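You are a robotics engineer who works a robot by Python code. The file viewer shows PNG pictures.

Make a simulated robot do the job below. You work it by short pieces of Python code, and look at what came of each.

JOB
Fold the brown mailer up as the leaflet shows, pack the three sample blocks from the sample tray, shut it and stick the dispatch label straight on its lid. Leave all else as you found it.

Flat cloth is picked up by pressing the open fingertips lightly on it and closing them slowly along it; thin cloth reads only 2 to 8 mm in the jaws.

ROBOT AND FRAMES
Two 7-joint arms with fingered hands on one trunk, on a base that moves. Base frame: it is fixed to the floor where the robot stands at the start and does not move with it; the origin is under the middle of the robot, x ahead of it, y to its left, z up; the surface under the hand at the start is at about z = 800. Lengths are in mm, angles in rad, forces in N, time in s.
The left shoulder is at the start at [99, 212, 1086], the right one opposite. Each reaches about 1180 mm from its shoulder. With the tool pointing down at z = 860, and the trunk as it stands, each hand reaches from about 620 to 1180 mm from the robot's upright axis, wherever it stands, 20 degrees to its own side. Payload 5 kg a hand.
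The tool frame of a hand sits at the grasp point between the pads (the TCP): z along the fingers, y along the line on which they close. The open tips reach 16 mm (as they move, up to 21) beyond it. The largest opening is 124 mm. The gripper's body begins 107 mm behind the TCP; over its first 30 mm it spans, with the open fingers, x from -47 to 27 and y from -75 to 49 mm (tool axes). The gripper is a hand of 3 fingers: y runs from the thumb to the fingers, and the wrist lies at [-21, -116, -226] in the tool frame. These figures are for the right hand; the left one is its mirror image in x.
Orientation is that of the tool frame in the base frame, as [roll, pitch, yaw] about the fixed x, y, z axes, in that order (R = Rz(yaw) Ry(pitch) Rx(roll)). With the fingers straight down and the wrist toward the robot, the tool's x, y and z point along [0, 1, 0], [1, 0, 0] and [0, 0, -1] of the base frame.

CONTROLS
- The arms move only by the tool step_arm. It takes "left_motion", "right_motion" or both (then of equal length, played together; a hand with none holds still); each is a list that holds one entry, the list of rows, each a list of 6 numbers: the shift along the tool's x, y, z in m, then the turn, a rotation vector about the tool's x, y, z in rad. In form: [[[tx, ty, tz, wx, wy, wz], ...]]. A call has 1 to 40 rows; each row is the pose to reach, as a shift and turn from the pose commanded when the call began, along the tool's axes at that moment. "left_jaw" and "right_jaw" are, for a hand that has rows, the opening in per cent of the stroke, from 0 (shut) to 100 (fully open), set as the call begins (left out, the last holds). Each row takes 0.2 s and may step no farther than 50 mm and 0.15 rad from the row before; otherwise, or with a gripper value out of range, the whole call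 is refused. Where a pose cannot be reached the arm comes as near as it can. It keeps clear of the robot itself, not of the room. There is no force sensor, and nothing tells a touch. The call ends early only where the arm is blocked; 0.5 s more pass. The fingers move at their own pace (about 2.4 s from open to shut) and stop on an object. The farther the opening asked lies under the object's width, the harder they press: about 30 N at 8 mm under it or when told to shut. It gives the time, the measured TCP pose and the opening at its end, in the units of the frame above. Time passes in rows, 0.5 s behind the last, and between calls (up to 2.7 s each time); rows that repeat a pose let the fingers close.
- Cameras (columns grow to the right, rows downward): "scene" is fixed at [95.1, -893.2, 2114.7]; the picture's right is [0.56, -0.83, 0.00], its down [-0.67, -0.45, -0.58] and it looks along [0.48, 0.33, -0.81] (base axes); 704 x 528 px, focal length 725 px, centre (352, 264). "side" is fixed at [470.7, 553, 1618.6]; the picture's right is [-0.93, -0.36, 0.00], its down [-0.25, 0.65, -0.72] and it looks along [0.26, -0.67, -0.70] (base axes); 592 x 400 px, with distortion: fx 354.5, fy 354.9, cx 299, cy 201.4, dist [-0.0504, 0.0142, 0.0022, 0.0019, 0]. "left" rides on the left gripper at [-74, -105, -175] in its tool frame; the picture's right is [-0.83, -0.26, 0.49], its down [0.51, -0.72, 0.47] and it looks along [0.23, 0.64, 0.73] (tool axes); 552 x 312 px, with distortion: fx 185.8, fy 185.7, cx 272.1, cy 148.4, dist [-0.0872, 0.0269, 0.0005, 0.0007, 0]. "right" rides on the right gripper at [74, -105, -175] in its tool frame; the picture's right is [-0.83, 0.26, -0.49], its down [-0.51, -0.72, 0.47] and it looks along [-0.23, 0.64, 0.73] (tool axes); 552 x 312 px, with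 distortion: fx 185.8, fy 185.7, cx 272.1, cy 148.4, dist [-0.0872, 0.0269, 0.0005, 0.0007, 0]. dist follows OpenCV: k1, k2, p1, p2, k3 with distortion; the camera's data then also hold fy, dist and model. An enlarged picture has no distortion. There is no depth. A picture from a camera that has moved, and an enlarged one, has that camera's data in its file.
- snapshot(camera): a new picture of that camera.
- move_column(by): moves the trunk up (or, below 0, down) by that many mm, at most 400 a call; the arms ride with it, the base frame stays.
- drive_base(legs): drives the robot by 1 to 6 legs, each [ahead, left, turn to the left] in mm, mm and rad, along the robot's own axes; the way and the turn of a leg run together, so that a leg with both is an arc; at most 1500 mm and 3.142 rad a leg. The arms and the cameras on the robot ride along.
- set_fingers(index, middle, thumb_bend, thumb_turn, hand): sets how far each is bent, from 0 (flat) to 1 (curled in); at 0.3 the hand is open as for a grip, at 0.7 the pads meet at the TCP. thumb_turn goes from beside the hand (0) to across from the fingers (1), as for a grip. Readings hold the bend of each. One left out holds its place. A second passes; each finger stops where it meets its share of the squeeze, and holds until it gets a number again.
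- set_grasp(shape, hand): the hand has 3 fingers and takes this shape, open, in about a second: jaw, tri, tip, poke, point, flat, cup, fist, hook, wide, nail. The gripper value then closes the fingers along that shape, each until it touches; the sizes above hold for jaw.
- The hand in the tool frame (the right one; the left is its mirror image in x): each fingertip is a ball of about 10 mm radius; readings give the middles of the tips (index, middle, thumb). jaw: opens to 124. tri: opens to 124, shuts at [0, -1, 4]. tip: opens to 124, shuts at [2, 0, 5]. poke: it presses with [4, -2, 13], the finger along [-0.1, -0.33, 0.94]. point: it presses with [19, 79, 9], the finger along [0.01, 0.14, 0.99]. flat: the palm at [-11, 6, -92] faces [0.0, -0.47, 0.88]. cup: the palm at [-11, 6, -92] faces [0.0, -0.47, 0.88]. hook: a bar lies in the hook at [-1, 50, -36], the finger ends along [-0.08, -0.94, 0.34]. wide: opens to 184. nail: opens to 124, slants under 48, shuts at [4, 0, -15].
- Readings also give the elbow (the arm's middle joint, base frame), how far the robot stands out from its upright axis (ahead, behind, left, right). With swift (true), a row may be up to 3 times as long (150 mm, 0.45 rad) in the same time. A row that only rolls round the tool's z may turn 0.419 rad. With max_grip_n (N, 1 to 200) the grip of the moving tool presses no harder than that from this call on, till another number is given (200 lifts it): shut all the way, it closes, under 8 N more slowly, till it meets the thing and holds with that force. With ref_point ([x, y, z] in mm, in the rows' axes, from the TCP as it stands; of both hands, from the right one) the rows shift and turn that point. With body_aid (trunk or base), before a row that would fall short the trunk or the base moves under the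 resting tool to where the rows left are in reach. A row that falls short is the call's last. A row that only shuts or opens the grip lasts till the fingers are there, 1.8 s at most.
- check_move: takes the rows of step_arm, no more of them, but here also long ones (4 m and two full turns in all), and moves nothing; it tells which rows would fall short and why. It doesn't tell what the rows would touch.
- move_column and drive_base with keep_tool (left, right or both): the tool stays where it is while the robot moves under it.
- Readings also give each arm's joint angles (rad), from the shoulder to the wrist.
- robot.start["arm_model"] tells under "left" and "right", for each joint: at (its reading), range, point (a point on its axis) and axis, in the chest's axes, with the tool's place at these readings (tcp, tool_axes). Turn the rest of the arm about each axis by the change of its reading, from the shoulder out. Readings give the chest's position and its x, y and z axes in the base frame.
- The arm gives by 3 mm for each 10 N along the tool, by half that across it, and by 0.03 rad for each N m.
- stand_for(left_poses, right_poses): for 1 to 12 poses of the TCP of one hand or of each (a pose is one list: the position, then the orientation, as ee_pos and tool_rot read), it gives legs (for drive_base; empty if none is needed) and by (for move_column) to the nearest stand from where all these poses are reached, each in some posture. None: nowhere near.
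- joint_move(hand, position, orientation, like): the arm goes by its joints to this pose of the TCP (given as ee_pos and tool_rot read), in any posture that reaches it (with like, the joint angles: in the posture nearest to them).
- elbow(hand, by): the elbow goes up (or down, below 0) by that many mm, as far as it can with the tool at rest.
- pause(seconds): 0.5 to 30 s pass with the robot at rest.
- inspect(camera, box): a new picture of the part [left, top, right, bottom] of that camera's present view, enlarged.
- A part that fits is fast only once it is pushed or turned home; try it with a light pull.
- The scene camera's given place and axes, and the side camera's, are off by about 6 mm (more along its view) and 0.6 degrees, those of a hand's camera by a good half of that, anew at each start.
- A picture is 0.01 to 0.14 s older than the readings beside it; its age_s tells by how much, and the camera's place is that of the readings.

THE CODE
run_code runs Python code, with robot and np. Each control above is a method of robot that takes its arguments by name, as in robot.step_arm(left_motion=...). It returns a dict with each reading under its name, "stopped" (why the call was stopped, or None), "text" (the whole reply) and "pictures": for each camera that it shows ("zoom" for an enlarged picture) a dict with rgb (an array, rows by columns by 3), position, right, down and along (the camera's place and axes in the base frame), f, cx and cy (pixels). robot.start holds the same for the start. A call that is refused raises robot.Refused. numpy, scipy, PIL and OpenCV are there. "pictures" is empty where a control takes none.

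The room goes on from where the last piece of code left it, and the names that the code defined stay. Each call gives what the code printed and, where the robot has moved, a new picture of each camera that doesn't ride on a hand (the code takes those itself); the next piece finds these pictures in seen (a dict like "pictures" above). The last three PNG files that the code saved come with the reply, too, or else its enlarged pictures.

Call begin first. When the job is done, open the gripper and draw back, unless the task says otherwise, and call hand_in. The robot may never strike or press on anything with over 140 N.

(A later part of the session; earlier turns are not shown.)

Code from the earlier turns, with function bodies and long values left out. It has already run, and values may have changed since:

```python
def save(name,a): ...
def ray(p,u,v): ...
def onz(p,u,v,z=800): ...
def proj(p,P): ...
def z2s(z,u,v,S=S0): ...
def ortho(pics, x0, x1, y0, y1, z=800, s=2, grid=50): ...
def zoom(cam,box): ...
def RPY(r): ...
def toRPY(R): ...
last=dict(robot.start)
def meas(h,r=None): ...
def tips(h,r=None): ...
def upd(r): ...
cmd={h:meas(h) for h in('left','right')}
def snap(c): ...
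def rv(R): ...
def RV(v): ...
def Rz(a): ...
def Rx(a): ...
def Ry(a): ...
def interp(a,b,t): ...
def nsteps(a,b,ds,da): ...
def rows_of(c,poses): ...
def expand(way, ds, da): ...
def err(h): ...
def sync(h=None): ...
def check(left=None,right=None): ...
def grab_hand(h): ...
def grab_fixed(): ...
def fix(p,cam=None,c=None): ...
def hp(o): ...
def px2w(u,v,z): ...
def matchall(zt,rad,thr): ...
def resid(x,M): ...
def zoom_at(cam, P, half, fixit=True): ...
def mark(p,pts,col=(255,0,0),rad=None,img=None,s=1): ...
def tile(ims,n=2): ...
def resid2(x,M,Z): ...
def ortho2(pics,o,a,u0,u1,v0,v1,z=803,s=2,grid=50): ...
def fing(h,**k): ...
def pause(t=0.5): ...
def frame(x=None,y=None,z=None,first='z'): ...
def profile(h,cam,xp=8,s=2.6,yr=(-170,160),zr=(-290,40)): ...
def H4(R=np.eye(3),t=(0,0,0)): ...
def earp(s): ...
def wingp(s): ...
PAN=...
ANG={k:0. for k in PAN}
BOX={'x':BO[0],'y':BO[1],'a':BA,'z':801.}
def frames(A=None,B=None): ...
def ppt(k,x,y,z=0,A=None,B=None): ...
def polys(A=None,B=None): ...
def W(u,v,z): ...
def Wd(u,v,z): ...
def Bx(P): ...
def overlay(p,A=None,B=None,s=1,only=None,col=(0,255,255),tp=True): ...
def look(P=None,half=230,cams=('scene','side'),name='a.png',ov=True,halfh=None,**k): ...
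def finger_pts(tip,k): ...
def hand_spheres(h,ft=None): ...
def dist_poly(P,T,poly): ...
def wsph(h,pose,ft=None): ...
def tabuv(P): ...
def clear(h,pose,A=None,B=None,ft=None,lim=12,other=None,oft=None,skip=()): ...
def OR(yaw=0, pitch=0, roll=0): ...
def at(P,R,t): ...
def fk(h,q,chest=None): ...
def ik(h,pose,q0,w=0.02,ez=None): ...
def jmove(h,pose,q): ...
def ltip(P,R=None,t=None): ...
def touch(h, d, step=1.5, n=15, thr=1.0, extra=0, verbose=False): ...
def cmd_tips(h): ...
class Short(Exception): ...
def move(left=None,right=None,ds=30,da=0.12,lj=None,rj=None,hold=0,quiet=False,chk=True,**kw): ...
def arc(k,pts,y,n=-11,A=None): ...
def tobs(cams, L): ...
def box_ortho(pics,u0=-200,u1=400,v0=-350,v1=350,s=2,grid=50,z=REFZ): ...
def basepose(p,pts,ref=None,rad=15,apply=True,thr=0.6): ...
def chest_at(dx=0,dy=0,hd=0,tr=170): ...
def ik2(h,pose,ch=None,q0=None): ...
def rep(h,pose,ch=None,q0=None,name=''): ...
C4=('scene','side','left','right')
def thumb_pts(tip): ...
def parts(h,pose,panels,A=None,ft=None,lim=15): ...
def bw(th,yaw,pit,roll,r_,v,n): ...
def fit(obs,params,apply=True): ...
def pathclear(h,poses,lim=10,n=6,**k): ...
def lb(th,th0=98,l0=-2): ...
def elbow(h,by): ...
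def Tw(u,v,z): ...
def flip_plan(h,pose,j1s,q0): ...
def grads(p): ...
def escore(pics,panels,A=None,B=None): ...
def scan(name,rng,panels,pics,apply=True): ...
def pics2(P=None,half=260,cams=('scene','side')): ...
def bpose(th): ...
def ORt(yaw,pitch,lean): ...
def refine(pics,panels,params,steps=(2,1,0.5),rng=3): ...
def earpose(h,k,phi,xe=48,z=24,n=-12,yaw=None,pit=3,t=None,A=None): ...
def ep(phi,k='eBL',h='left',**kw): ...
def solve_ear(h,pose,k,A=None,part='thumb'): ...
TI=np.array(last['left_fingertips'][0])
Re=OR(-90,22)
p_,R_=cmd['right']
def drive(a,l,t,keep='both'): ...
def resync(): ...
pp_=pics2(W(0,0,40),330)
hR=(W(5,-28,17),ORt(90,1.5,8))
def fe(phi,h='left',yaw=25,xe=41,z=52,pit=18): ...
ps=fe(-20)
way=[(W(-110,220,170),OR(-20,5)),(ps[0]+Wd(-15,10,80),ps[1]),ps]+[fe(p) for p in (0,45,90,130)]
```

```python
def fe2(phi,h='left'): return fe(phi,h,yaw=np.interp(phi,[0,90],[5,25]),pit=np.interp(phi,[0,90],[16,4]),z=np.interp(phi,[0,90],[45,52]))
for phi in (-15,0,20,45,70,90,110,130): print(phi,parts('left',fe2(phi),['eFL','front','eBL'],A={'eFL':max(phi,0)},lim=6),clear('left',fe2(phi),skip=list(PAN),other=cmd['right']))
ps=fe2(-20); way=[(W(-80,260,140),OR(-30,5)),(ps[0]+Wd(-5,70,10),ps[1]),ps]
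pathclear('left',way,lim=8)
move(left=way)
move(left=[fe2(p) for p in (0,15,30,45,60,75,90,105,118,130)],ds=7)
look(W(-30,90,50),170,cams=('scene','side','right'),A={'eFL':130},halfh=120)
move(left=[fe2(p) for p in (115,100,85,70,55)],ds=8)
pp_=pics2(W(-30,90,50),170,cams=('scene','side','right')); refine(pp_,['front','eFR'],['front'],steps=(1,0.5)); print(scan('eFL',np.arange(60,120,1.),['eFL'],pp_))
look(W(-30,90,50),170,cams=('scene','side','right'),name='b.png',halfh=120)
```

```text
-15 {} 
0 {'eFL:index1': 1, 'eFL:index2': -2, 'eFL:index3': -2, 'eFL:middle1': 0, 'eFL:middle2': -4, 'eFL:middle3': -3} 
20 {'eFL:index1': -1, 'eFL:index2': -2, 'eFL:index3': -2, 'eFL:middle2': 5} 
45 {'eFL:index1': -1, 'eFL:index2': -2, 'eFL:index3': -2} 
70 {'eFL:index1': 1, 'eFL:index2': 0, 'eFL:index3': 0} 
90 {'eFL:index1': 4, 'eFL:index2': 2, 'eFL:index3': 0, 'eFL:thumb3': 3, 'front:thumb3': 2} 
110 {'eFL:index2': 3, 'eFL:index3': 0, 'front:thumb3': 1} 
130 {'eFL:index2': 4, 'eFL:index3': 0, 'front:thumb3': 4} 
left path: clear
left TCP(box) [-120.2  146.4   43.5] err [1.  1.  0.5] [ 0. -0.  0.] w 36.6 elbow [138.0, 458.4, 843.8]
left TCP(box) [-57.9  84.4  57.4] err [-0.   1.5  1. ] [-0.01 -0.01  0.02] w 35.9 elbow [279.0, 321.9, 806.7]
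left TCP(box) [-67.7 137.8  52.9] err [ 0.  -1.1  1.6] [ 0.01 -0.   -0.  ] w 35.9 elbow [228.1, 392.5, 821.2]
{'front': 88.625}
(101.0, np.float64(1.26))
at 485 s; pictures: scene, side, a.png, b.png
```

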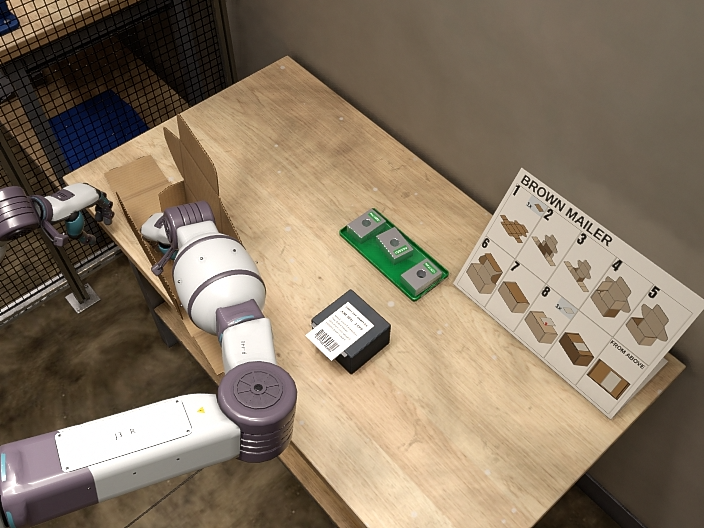

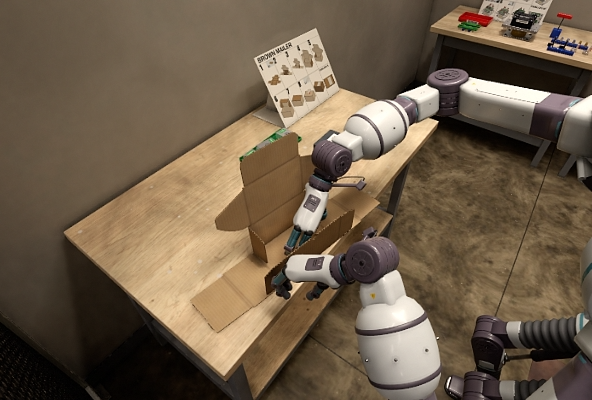

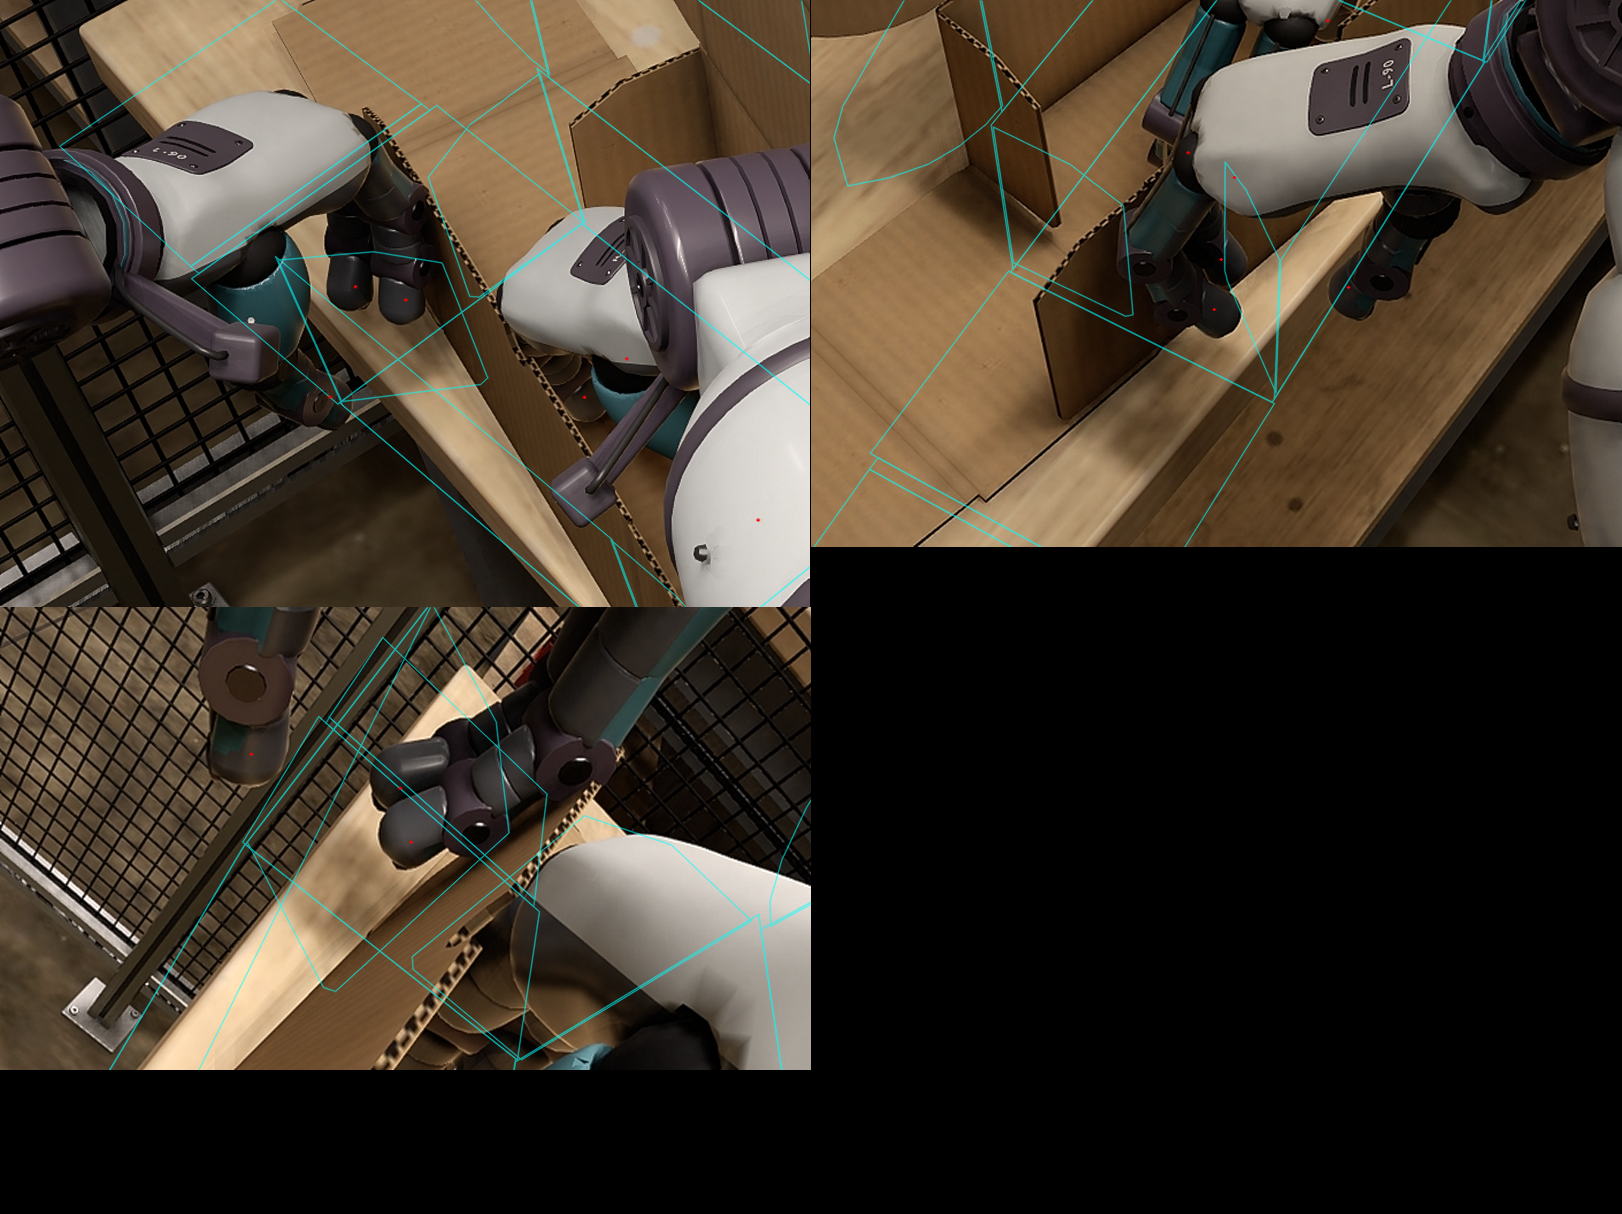

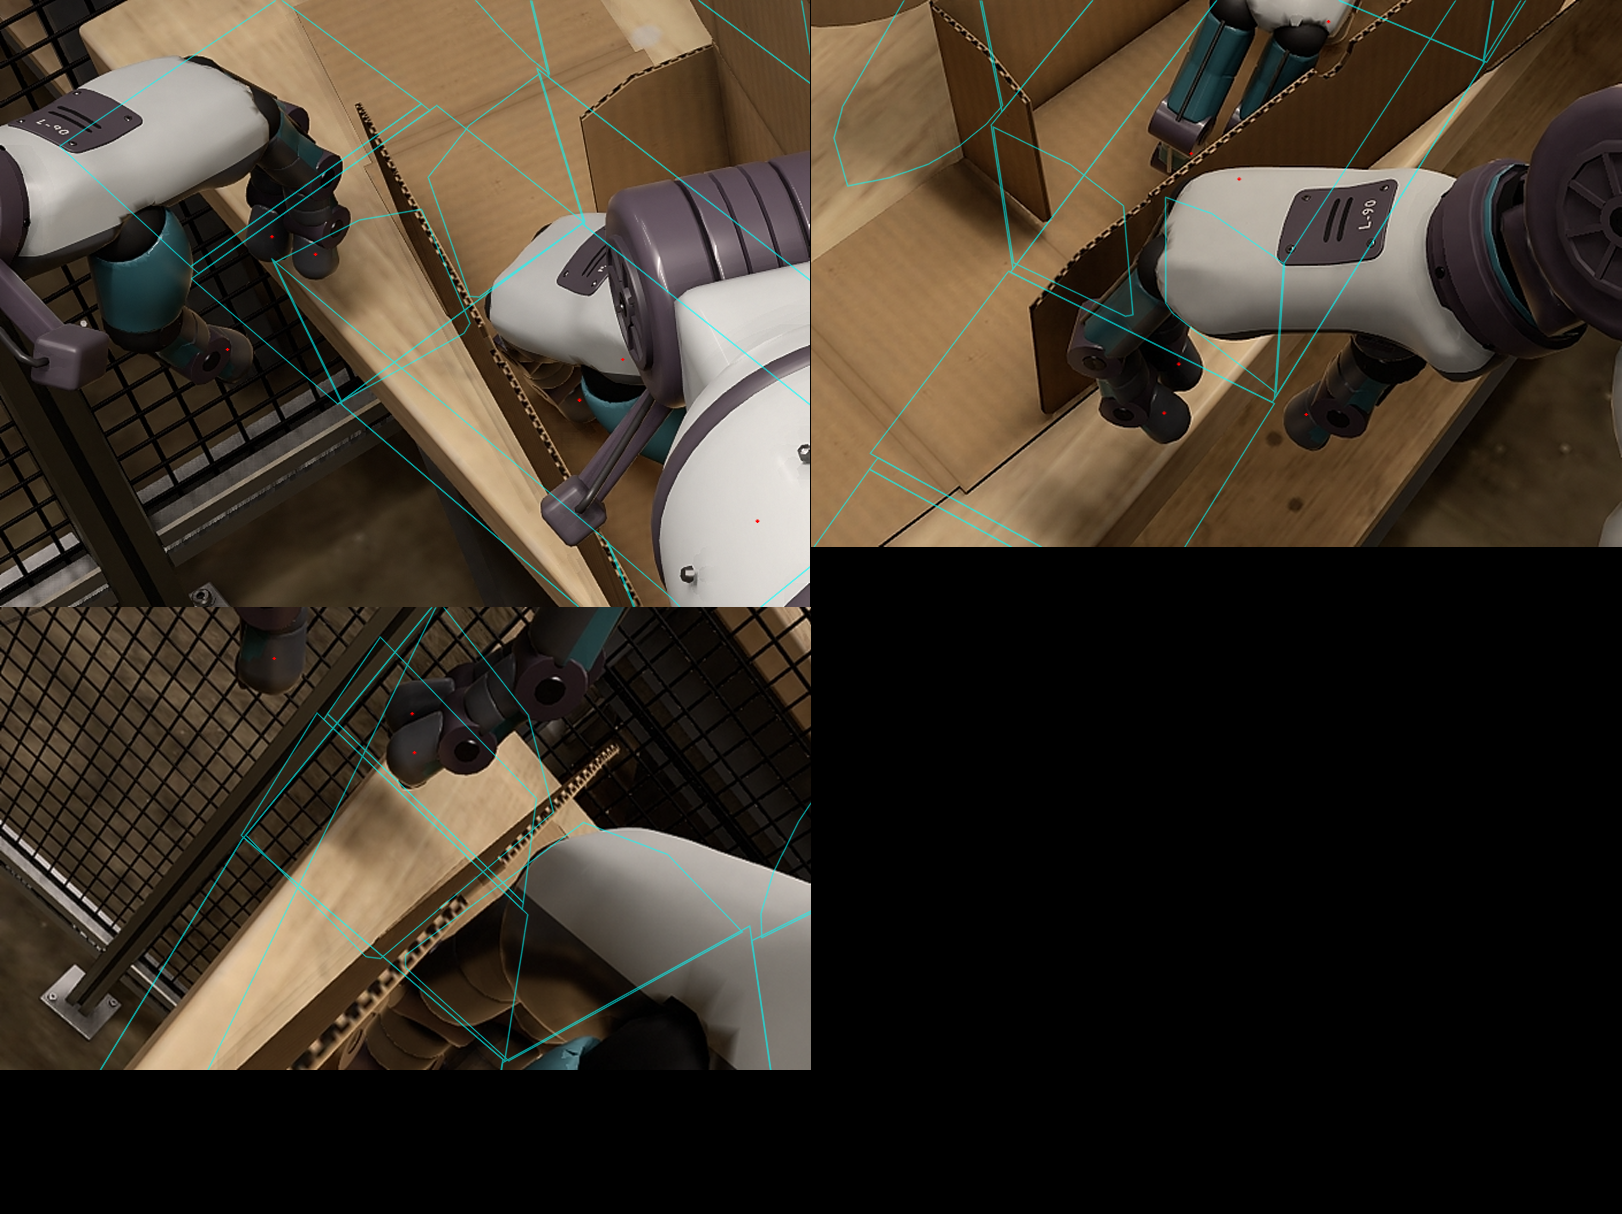

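```python
move(left=[(W(-90,200,110),OR(-10,5))])
print(last['right_fingertips'],err('right'))
look(W(0,0,60),360,cams=C4,halfh=250,ov=False)
```

```text
left TCP(box) [-89.2 200.1 110. ] err [ 0.8 -0.   0. ] [0. 0. 0.] w 35.9 elbow [211.0, 491.5, 894.9]
[[8.5, 52.1, 4.7], [-16.1, 52.3, 4.5], [0.3, -52.6, 3.9]] (array([ 1.14, -1.04, 11.9 ]), array([-0.01, -0.  , -0.  ]))
at 487 s; pictures: scene, side, a.png
```

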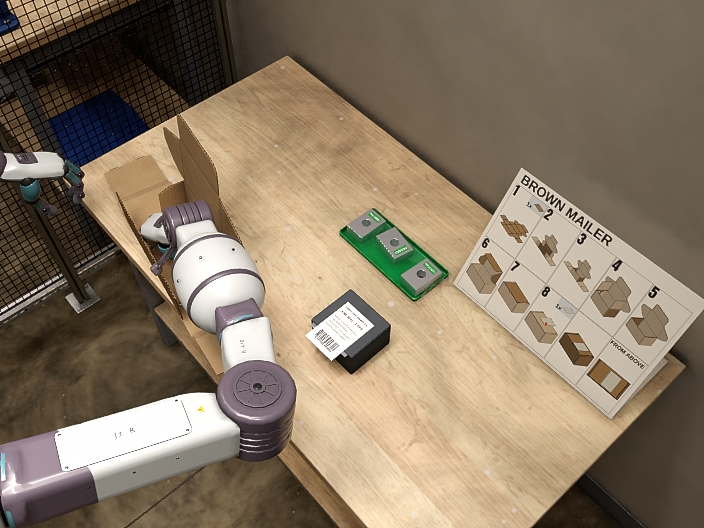

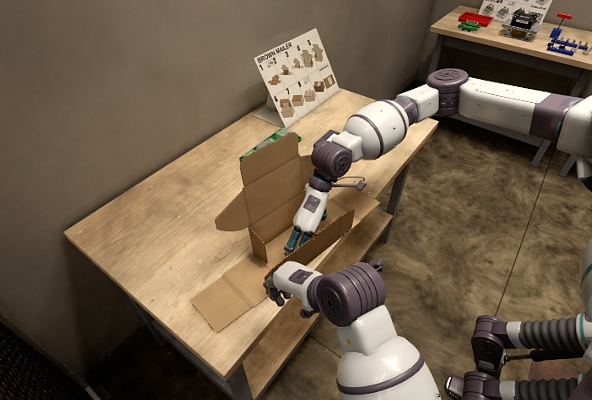

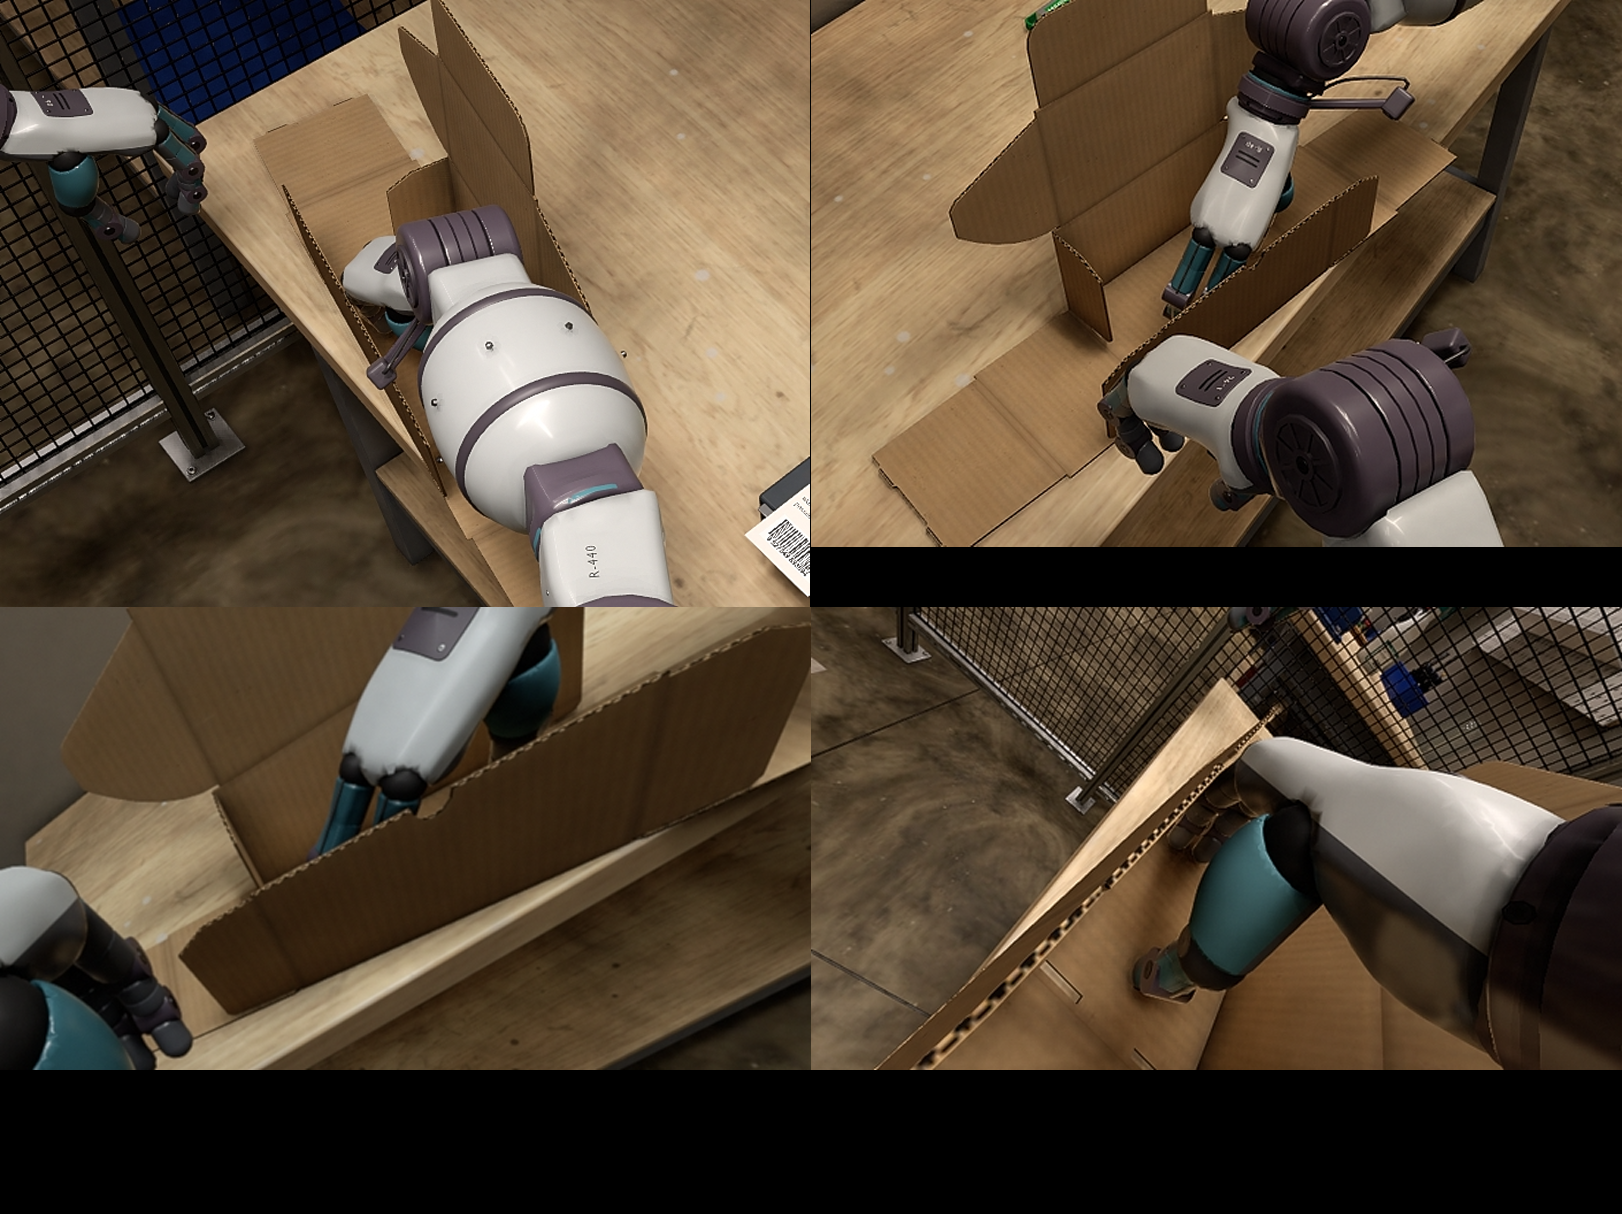

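```python
ANG.update(eFL=0); BOX['a']=-0.52; BOX['x']+=25
ob=tobs(C4,[('iL',102,61,254,141),('iL',102,-61,367,95),('eFL',63,35,284,186),('eBL',63,-35,388,191),('back',103,106,446,159),('lid',130,-98,536,199),
('iL',102,-61,872,456),('oL',104,-68,975,378),('oL',104,68,1068,477),('eFR',63,-35,1378,177),('iR',102,-61,1456,157),('eBL',63,-35,1104,283),('eBL',62,46,1110,341),('wL',94,8,957,238),('wL',94,-20,950,211),('lid',130,98,1036,111),('back',103,106,1054,232),
('eFL',63,35,180,955),('eFL',61,-46,230,1015),('eFR',61,46,764,782),('base',-35,-102,1060,980)])
fit(ob,['x','y','a','back','lid','eBL','front','eFL'])
print(tabuv(W(0,0,0)),Bx(tips('right')))
look(W(0,0,60),300,cams=('scene','side'))
```

```text
{'x': 703.932, 'y': -45.8, 'a': -0.446, 'back': 85.415, 'lid': -1.961, 'eBL': 90.766, 'front': 91.02, 'eFL': 1.019} res [0. 1. 4. 3. 3. 2. 0. 2. 1. 1. 3. 1. 2. 1. 1. 2. 1. 5. 1. 5. 3.]
[[-60.09 -54.88]] [[-37.07  29.11  14.83]
 [-13.9   36.47  18.58]
 [  1.7  -68.5   15.19]]
at 487 s; pictures: a.png
```

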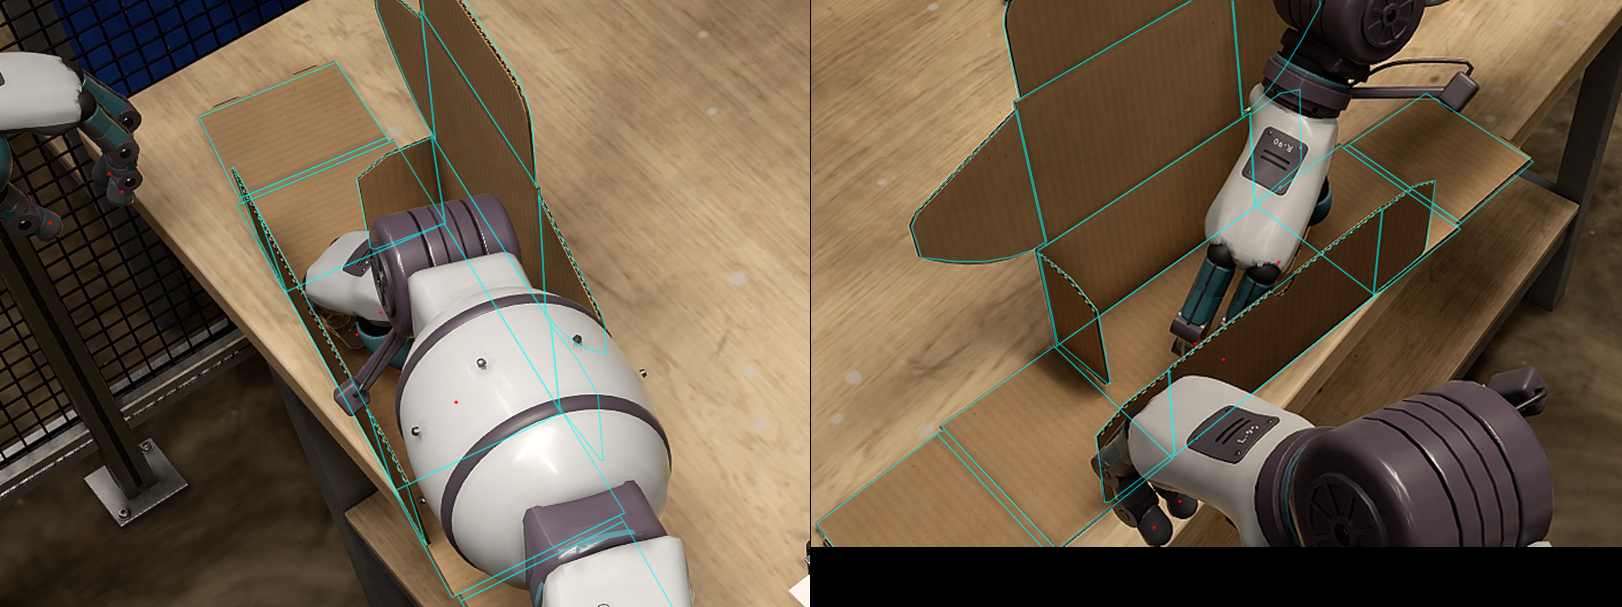

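```python
p_,R_=cmd['right']; move(right=(p_+[0,0,22],R_),ds=8)
Rr_=ORt(102,0,-2); hR=at(W(-51,22,14),Rr_,last['right_fingertips'][0])
print(clear('right',hR,lim=12), Bx(hR[0]+np.array(last['right_fingertips'])@Rr_.T))
move(right=[(hR[0]+[0,0,12],Rr_)],ds=10); move(right=[(hR[0]+[0,0,-11],Rr_)],ds=4); print(Bx(tips('right')))
move(left=[(W(-110,300,130),OR(-50,0))])
def pointer(h):
    upd(robot.set_grasp(shape='fist',hand=h));pause(2.5); fing(h,index=0);pause(3)
    for i in range(3):
        if last[h+'_bend'][0]>0.03: fing(h,index=0);pause(1.5)
    print(last[h+'_fingertips'],last[h+'_bend'])
pointer('left'); TI=np.array(last['left_fingertips'][0])
def ep(phi,k='eFL',h='left',**kw): return earpose(h,k,phi,**{'yaw':-72 if h=='left' else 72,'pit':-5,'xe':50,'z':26,**kw})
for phi in (-15,0,30,60,90,105): print(phi,clear('left',ep(phi),A={'eFL':max(0,phi)},other=cmd['right'],lim=10))
```

```text
right TCP(box) [-15.4 -18.4  29.7] err [ 0.  -0.5 -0.3] [-0.  0.  0.] w 84.4 elbow [405.0, -534.0, 1114.0]
base:middle3:1 front:index2:5 wR:wrist:7 TABLE:middle3:3 [[-51.    22.    14.  ]
 [-26.99  27.31  13.36]
 [-20.82 -79.96  14.05]]
right TCP(box) [-31.3 -26.5  29.9] err [ 0.7  0.5 -0.1] [-0.  0.  0.] w 85.1 elbow [405.0, -533.8, 1109.8]
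right TCP(box) [-31.8 -26.2  18.8] err [ 0.3  1.  11.8] [ 0.   -0.01 -0.  ] w 84.8 elbow [404.7, -530.8, 1108.6]
[[-51.1   23.01  14.87]
 [-26.4   27.13  15.33]
 [-21.18 -78.79  14.14]]
left TCP(box) [-110.9  299.4  131.9] err [-1.1 -0.2  1.9] [-0.   -0.01 -0.01] w 35.9 elbow [330.7, 483.2, 975.1]
[[-15.8, 118.6, -30.3], [14.3, -9.0, -68.8], [-25.4, 20.8, -24.1]] [0.0, 1.0, 0.86, 0.85]
-15 
0 eFL:index3:1
30 eFL:index3:1
60 eFL:index3:1
90 eFL:index3:1
105 eFL:index3:1
at 504 s; pictures: scene, side
```

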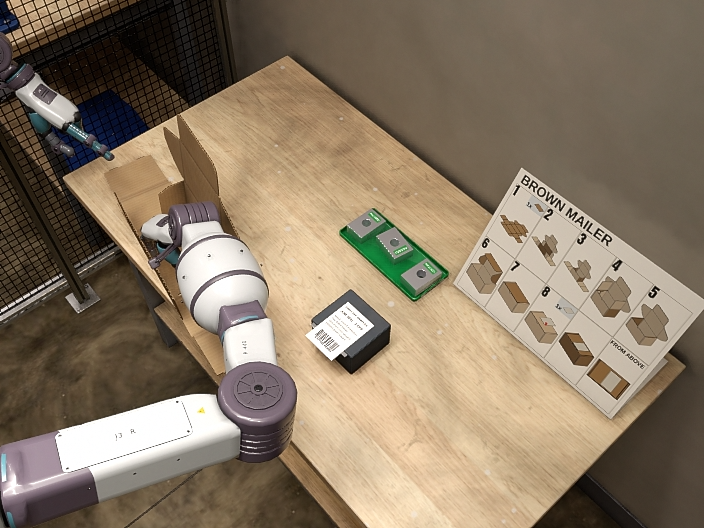

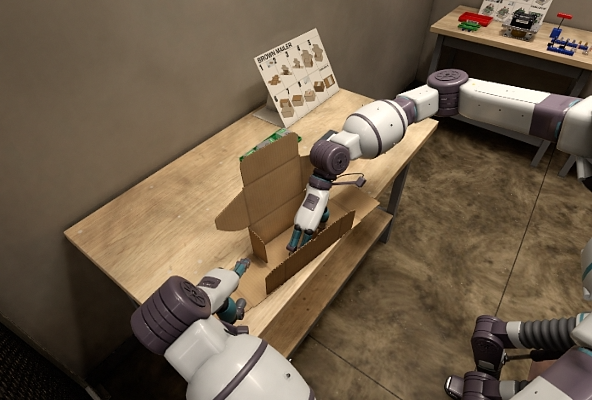

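```python
ps=ep(-18); way=[(ps[0]+Wd(-10,50,50),ps[1]),ps]
pathclear('left',way,lim=8); move(left=way)
move(left=[ep(p) for p in (0,12,24,35)],ds=5)
print(last['left_fingertips'][0])
look(W(-50,120,50),150,cams=('scene','side','right'),A={'eFL':35},halfh=120)
```

```text
left path: clear
left TCP(box) [-115.4  268.8    9.2] err [0.3 0.1 1.3] [ 0. -0. -0.] w 82.8 elbow [337.3, 455.6, 945.8]
left TCP(box) [-70.9 273.5   7.1] err [-0.4  1.2 -0. ] [ 0. -0. -0.] w 90.8 elbow [372.4, 422.9, 949.4]
[-19.0, 125.8, -40.8]
at 509 s; pictures: scene, side, a.png
```

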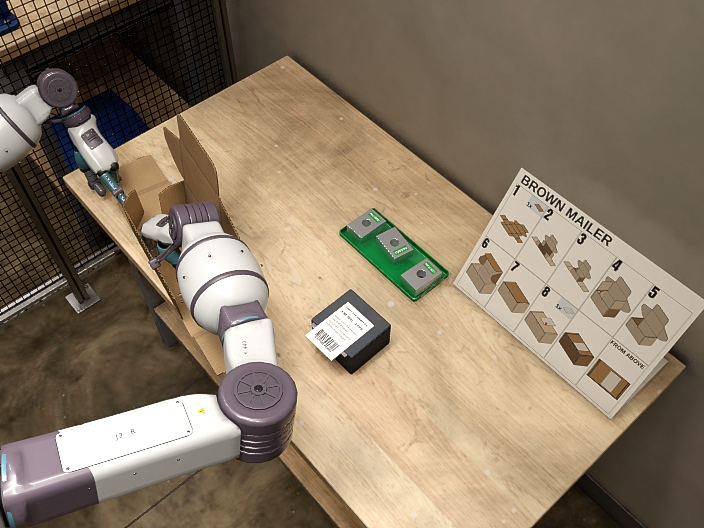

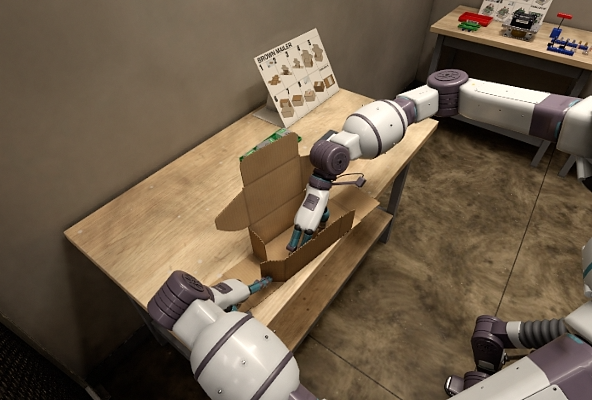

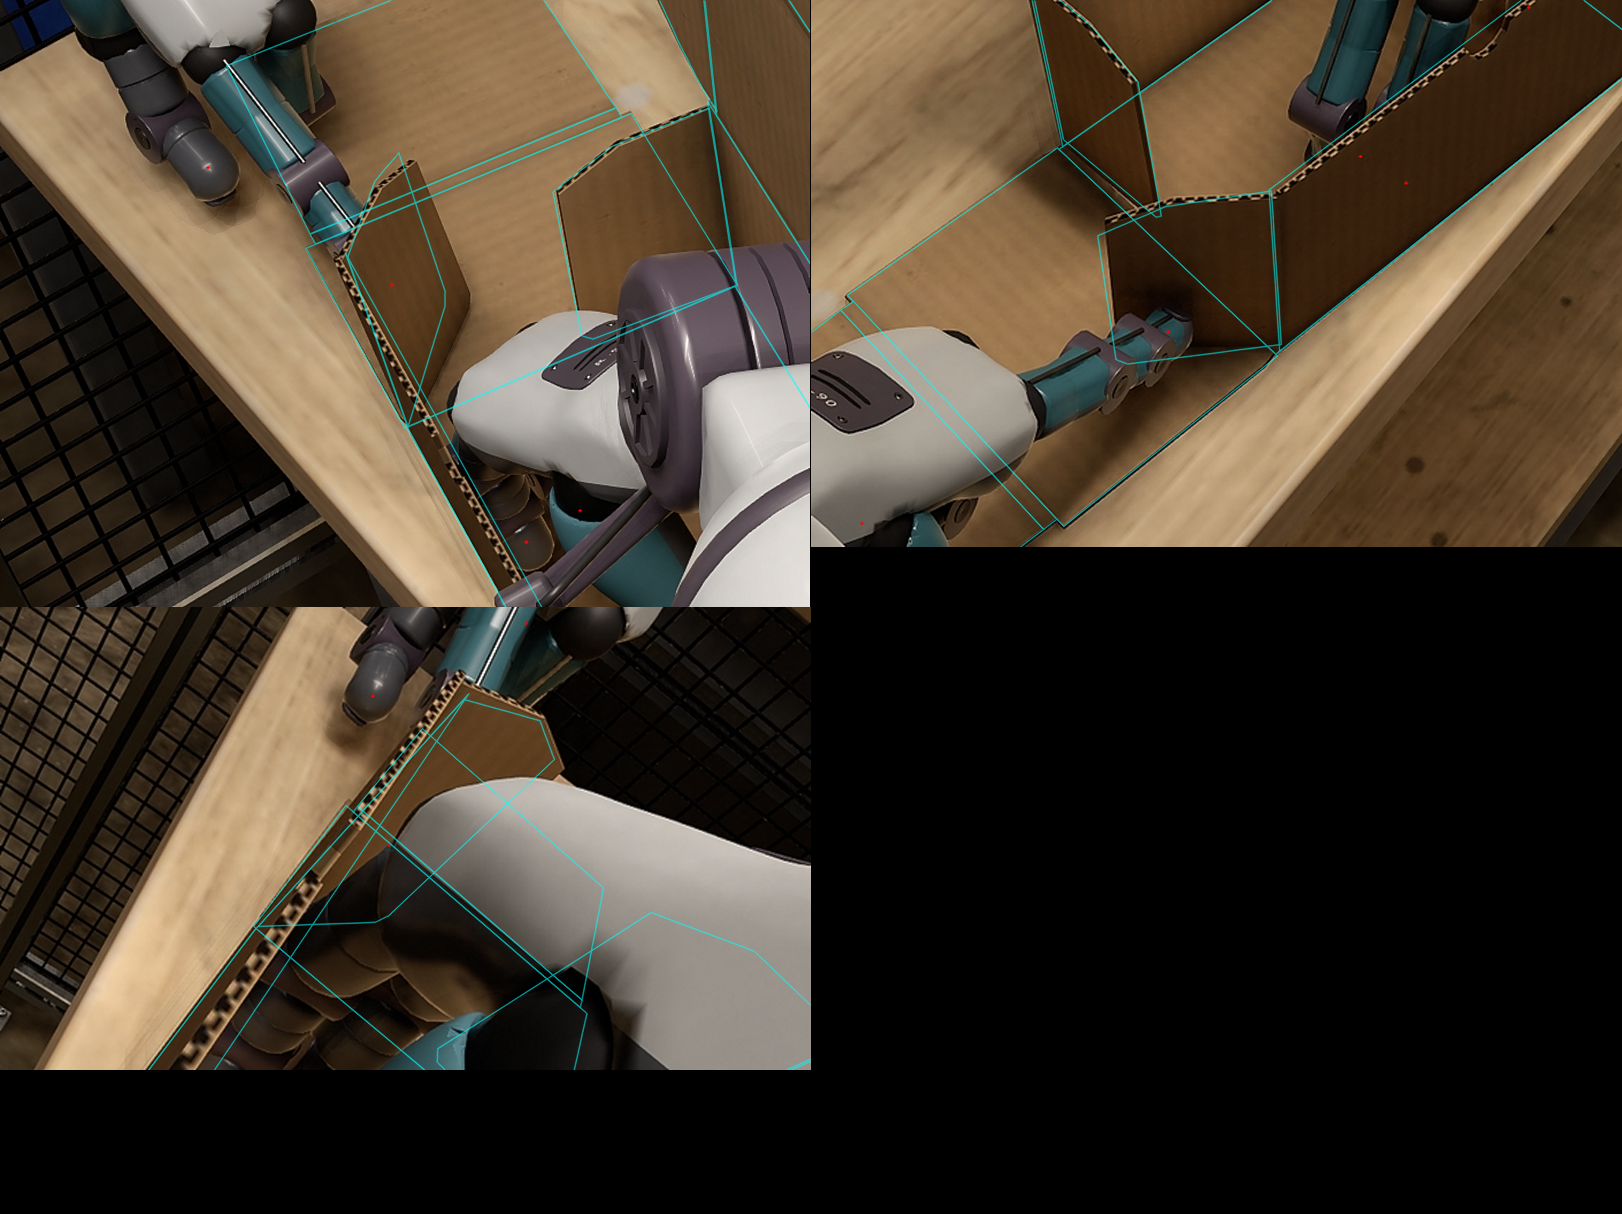

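```python
move(left=[ep(p,t=TI,xe=48) for p in (48,60,72,84,92)],ds=6)
print(last['left_fingertips'][0])
look(W(-50,120,50),150,cams=('scene','side'),A={'eFL':100},halfh=120)
move(left=[ep(p,t=TI,xe=46) for p in (80,65,45)]+[at(W(-50,220,80),OR(-72,-5),TI),(W(-90,280,150),OR(-40,0))],ds=15)
upd(robot.set_grasp(shape='jaw',hand='left'));pause(2); move(left=cmd['left'],lj=27,hold=12); print(last['left_fingertips'])
pp_=pics2(W(-30,90,50),200,cams=('scene','side')); refine(pp_,['iL','oL','eBL'],['x','y','a'],steps=(0.5,)); refine(pp_,['front','eFR'],['front'],steps=(1,0.5)); print(scan('eFL',np.arange(40,120,1.),['eFL'],pp_))
look(W(-30,90,50),170,cams=('scene','side'),name='b.png',halfh=120)
```

```text
left TCP(box) [-40.2 234.8   7. ] err [ 0.1 -0.3  0.4] [-0. -0.  0.] w 86.4 elbow [387.7, 395.7, 946.9]
[-26.4, 121.7, -34.6]
left TCP(box) [-90.9 280.2 150.2] err [-0.8  0.6  0.2] [ 0.01 -0.   -0.  ] w 82.5 elbow [339.6, 474.9, 974.0]
left TCP(box) [-87.6 279.7 149.9] err [ 2.  -1.3 -0.1] [ 0. -0. -0.] w 33.0 elbow [338.2, 473.1, 974.7]
[[-7.7, 25.2, 4.4], [16.3, 27.7, 5.5], [-0.4, -27.7, 3.7]]
{'x': 703.432, 'y': -46.8, 'a': -0.444}
{'front': 84.52}
(66.0, np.float64(3.75))
at 524 s; pictures: scene, side, a.png, b.png
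```

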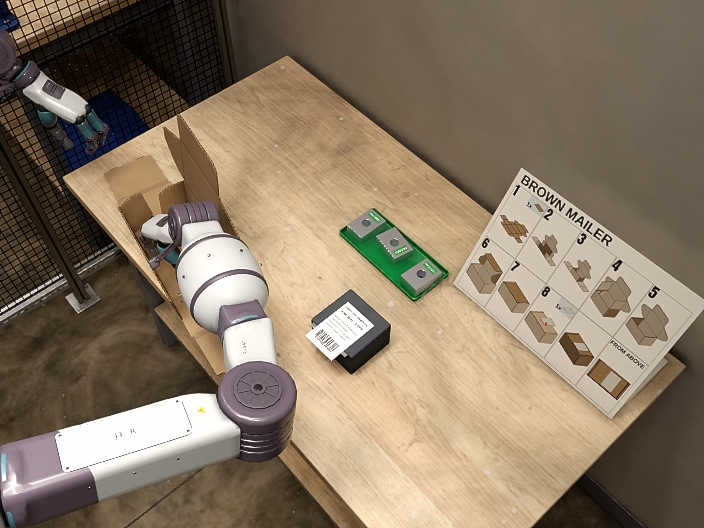

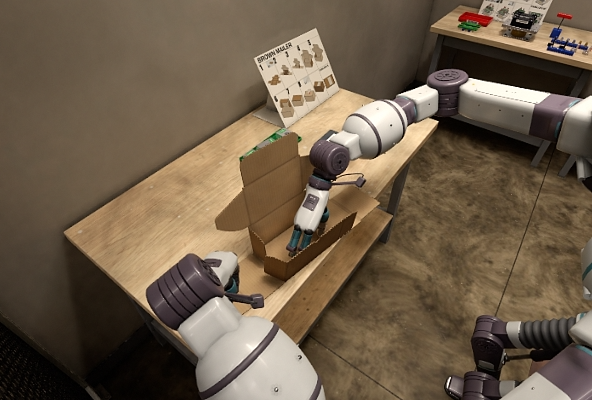

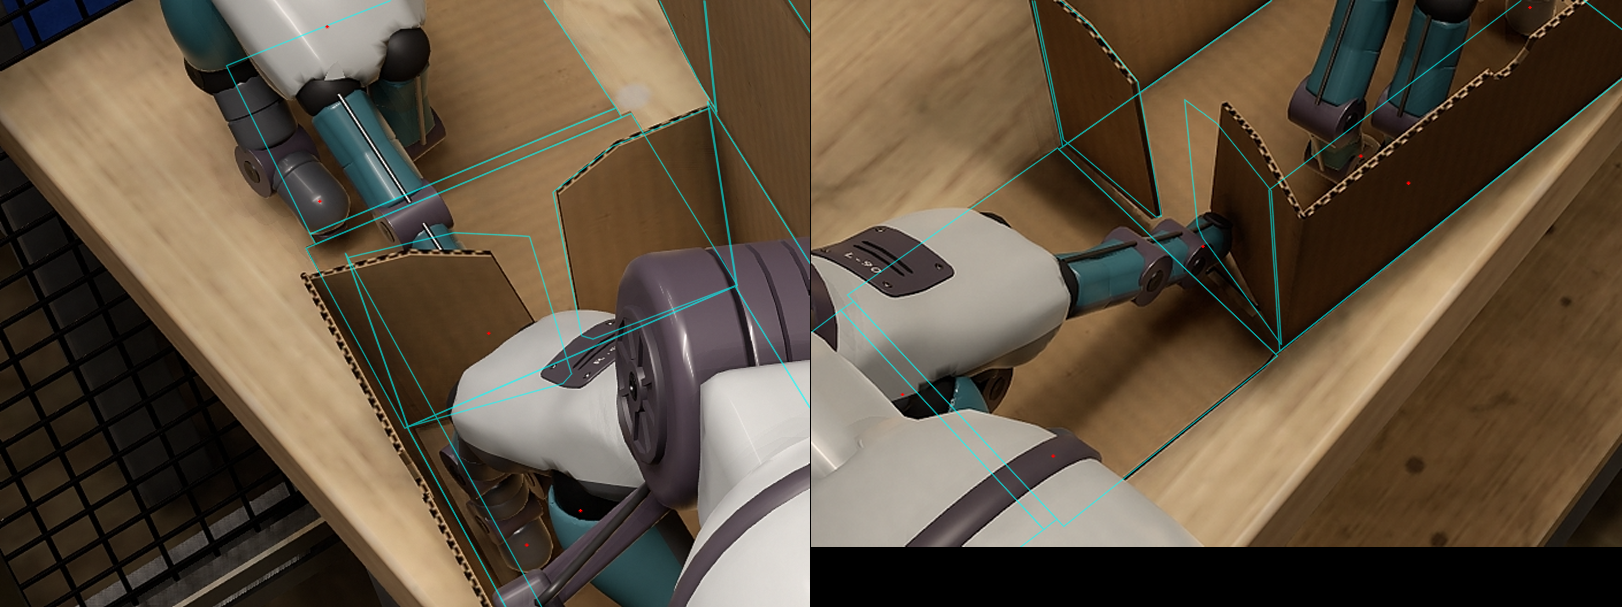

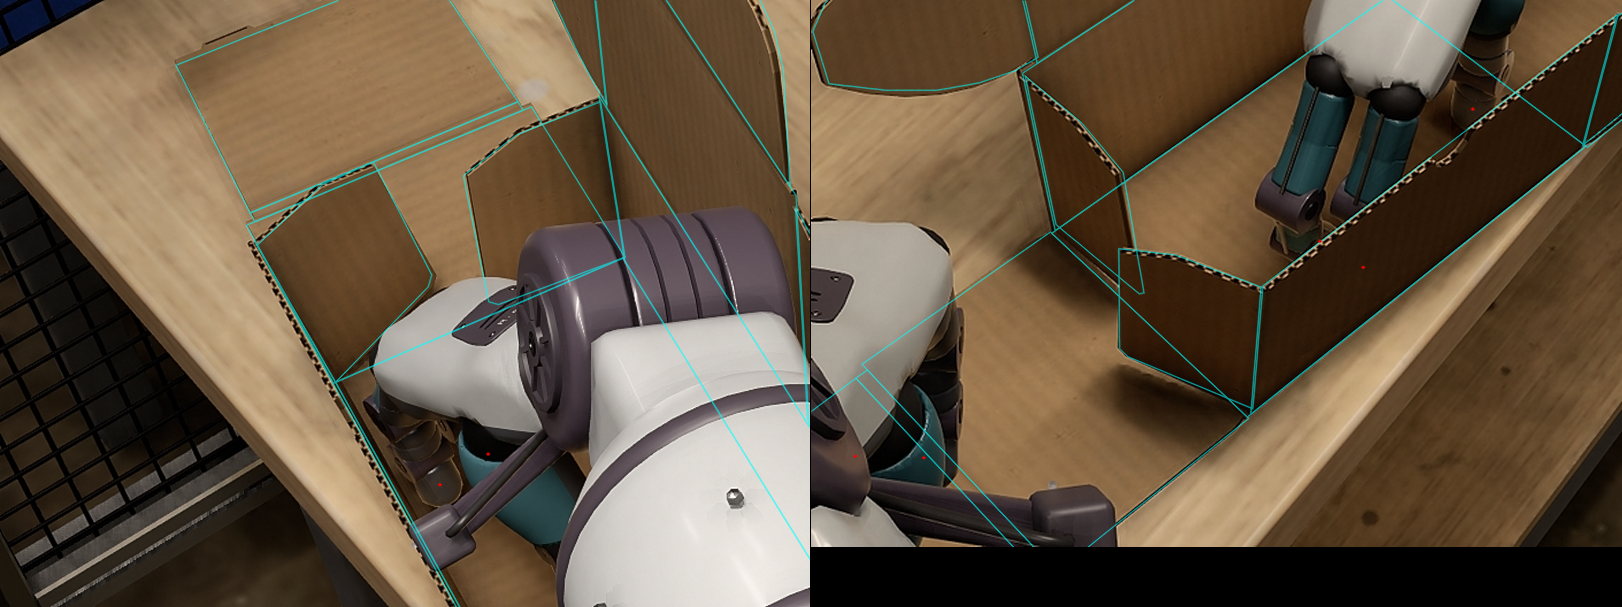

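```python
ANG['front']=89
def fe3(phi,h='left'): return fe(phi,h,yaw=np.interp(phi,[50,90],[20,25]),pit=4,z=54,xe=42)
for phi in (50,70,90,110,130): print(phi,parts('left',fe3(phi),['eFL','front','eBL'],A={'eFL':max(phi,66)},lim=6),clear('left',fe3(phi),skip=list(PAN),other=cmd['right']))
ps=fe3(50); way=[(ps[0]+Wd(0,50,40),ps[1]),ps]; pathclear('left',way,lim=6); move(left=way)
move(left=[fe3(p) for p in (65,80,95,108,120,129)],ds=6); print(last['left_fingertips'])
look(W(-30,90,50),170,cams=('scene','side'),A={'eFL':129},halfh=120)
move(left=[fe3(p) for p in (115,100,85,70,55)],ds=8)
move(left=[(ps[0]+Wd(0,70,50),ps[1])])
pp_=pics2(W(-30,90,50),170,cams=('scene','side')); refine(pp_,['front','eFR'],['front'],steps=(1,0.5)); print(scan('eFL',np.arange(60,120,1.),['eFL'],pp_))
look(W(-30,90,50),170,cams=('scene','side','left'),name='b.png',halfh=120)
```

```text
50 {} 
70 {'eFL:index1': 3, 'eFL:index2': 0, 'eFL:index3': 0} 
90 {'eFL:index2': 2, 'eFL:index3': 0, 'eFL:thumb3': -1, 'front:thumb3': -2} 
110 {'eFL:index2': 3, 'eFL:index3': 0, 'front:thumb3': -4} 
130 {'eFL:index2': 4, 'eFL:index3': 0, 'front:thumb3': 0} HAND:index3-middle1:28
left path: clear
left TCP(box) [-70.4 138.9  60.3] err [-0.8 -0.1  1.9] [-0. -0.  0.] w 33.0 elbow [291.4, 412.9, 863.8]
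left TCP(box) [-53.6  85.6  58.1] err [ 1.5  1.3 -0.5] [-0.   -0.01 -0.  ] w 34.6 elbow [310.0, 363.6, 847.4]
[[-8.8, 27.1, 4.6], [16.3, 27.7, 5.5], [-1.2, -27.2, 3.0]]
left TCP(box) [-69.3 137.9  58.9] err [-0.1  0.9  0.4] [-0. -0.  0.] w 34.0 elbow [290.9, 406.8, 861.0]
left TCP(box) [-71.9 209.7 108.1] err [-1.9  1.3 -0.3] [-0.01 -0.01  0.  ] w 34.0 elbow [300.2, 441.1, 898.9]
{'front': 88.0}
(85.0, np.float64(1.78))
at 533 s; pictures: scene, side, a.png, b.png
```

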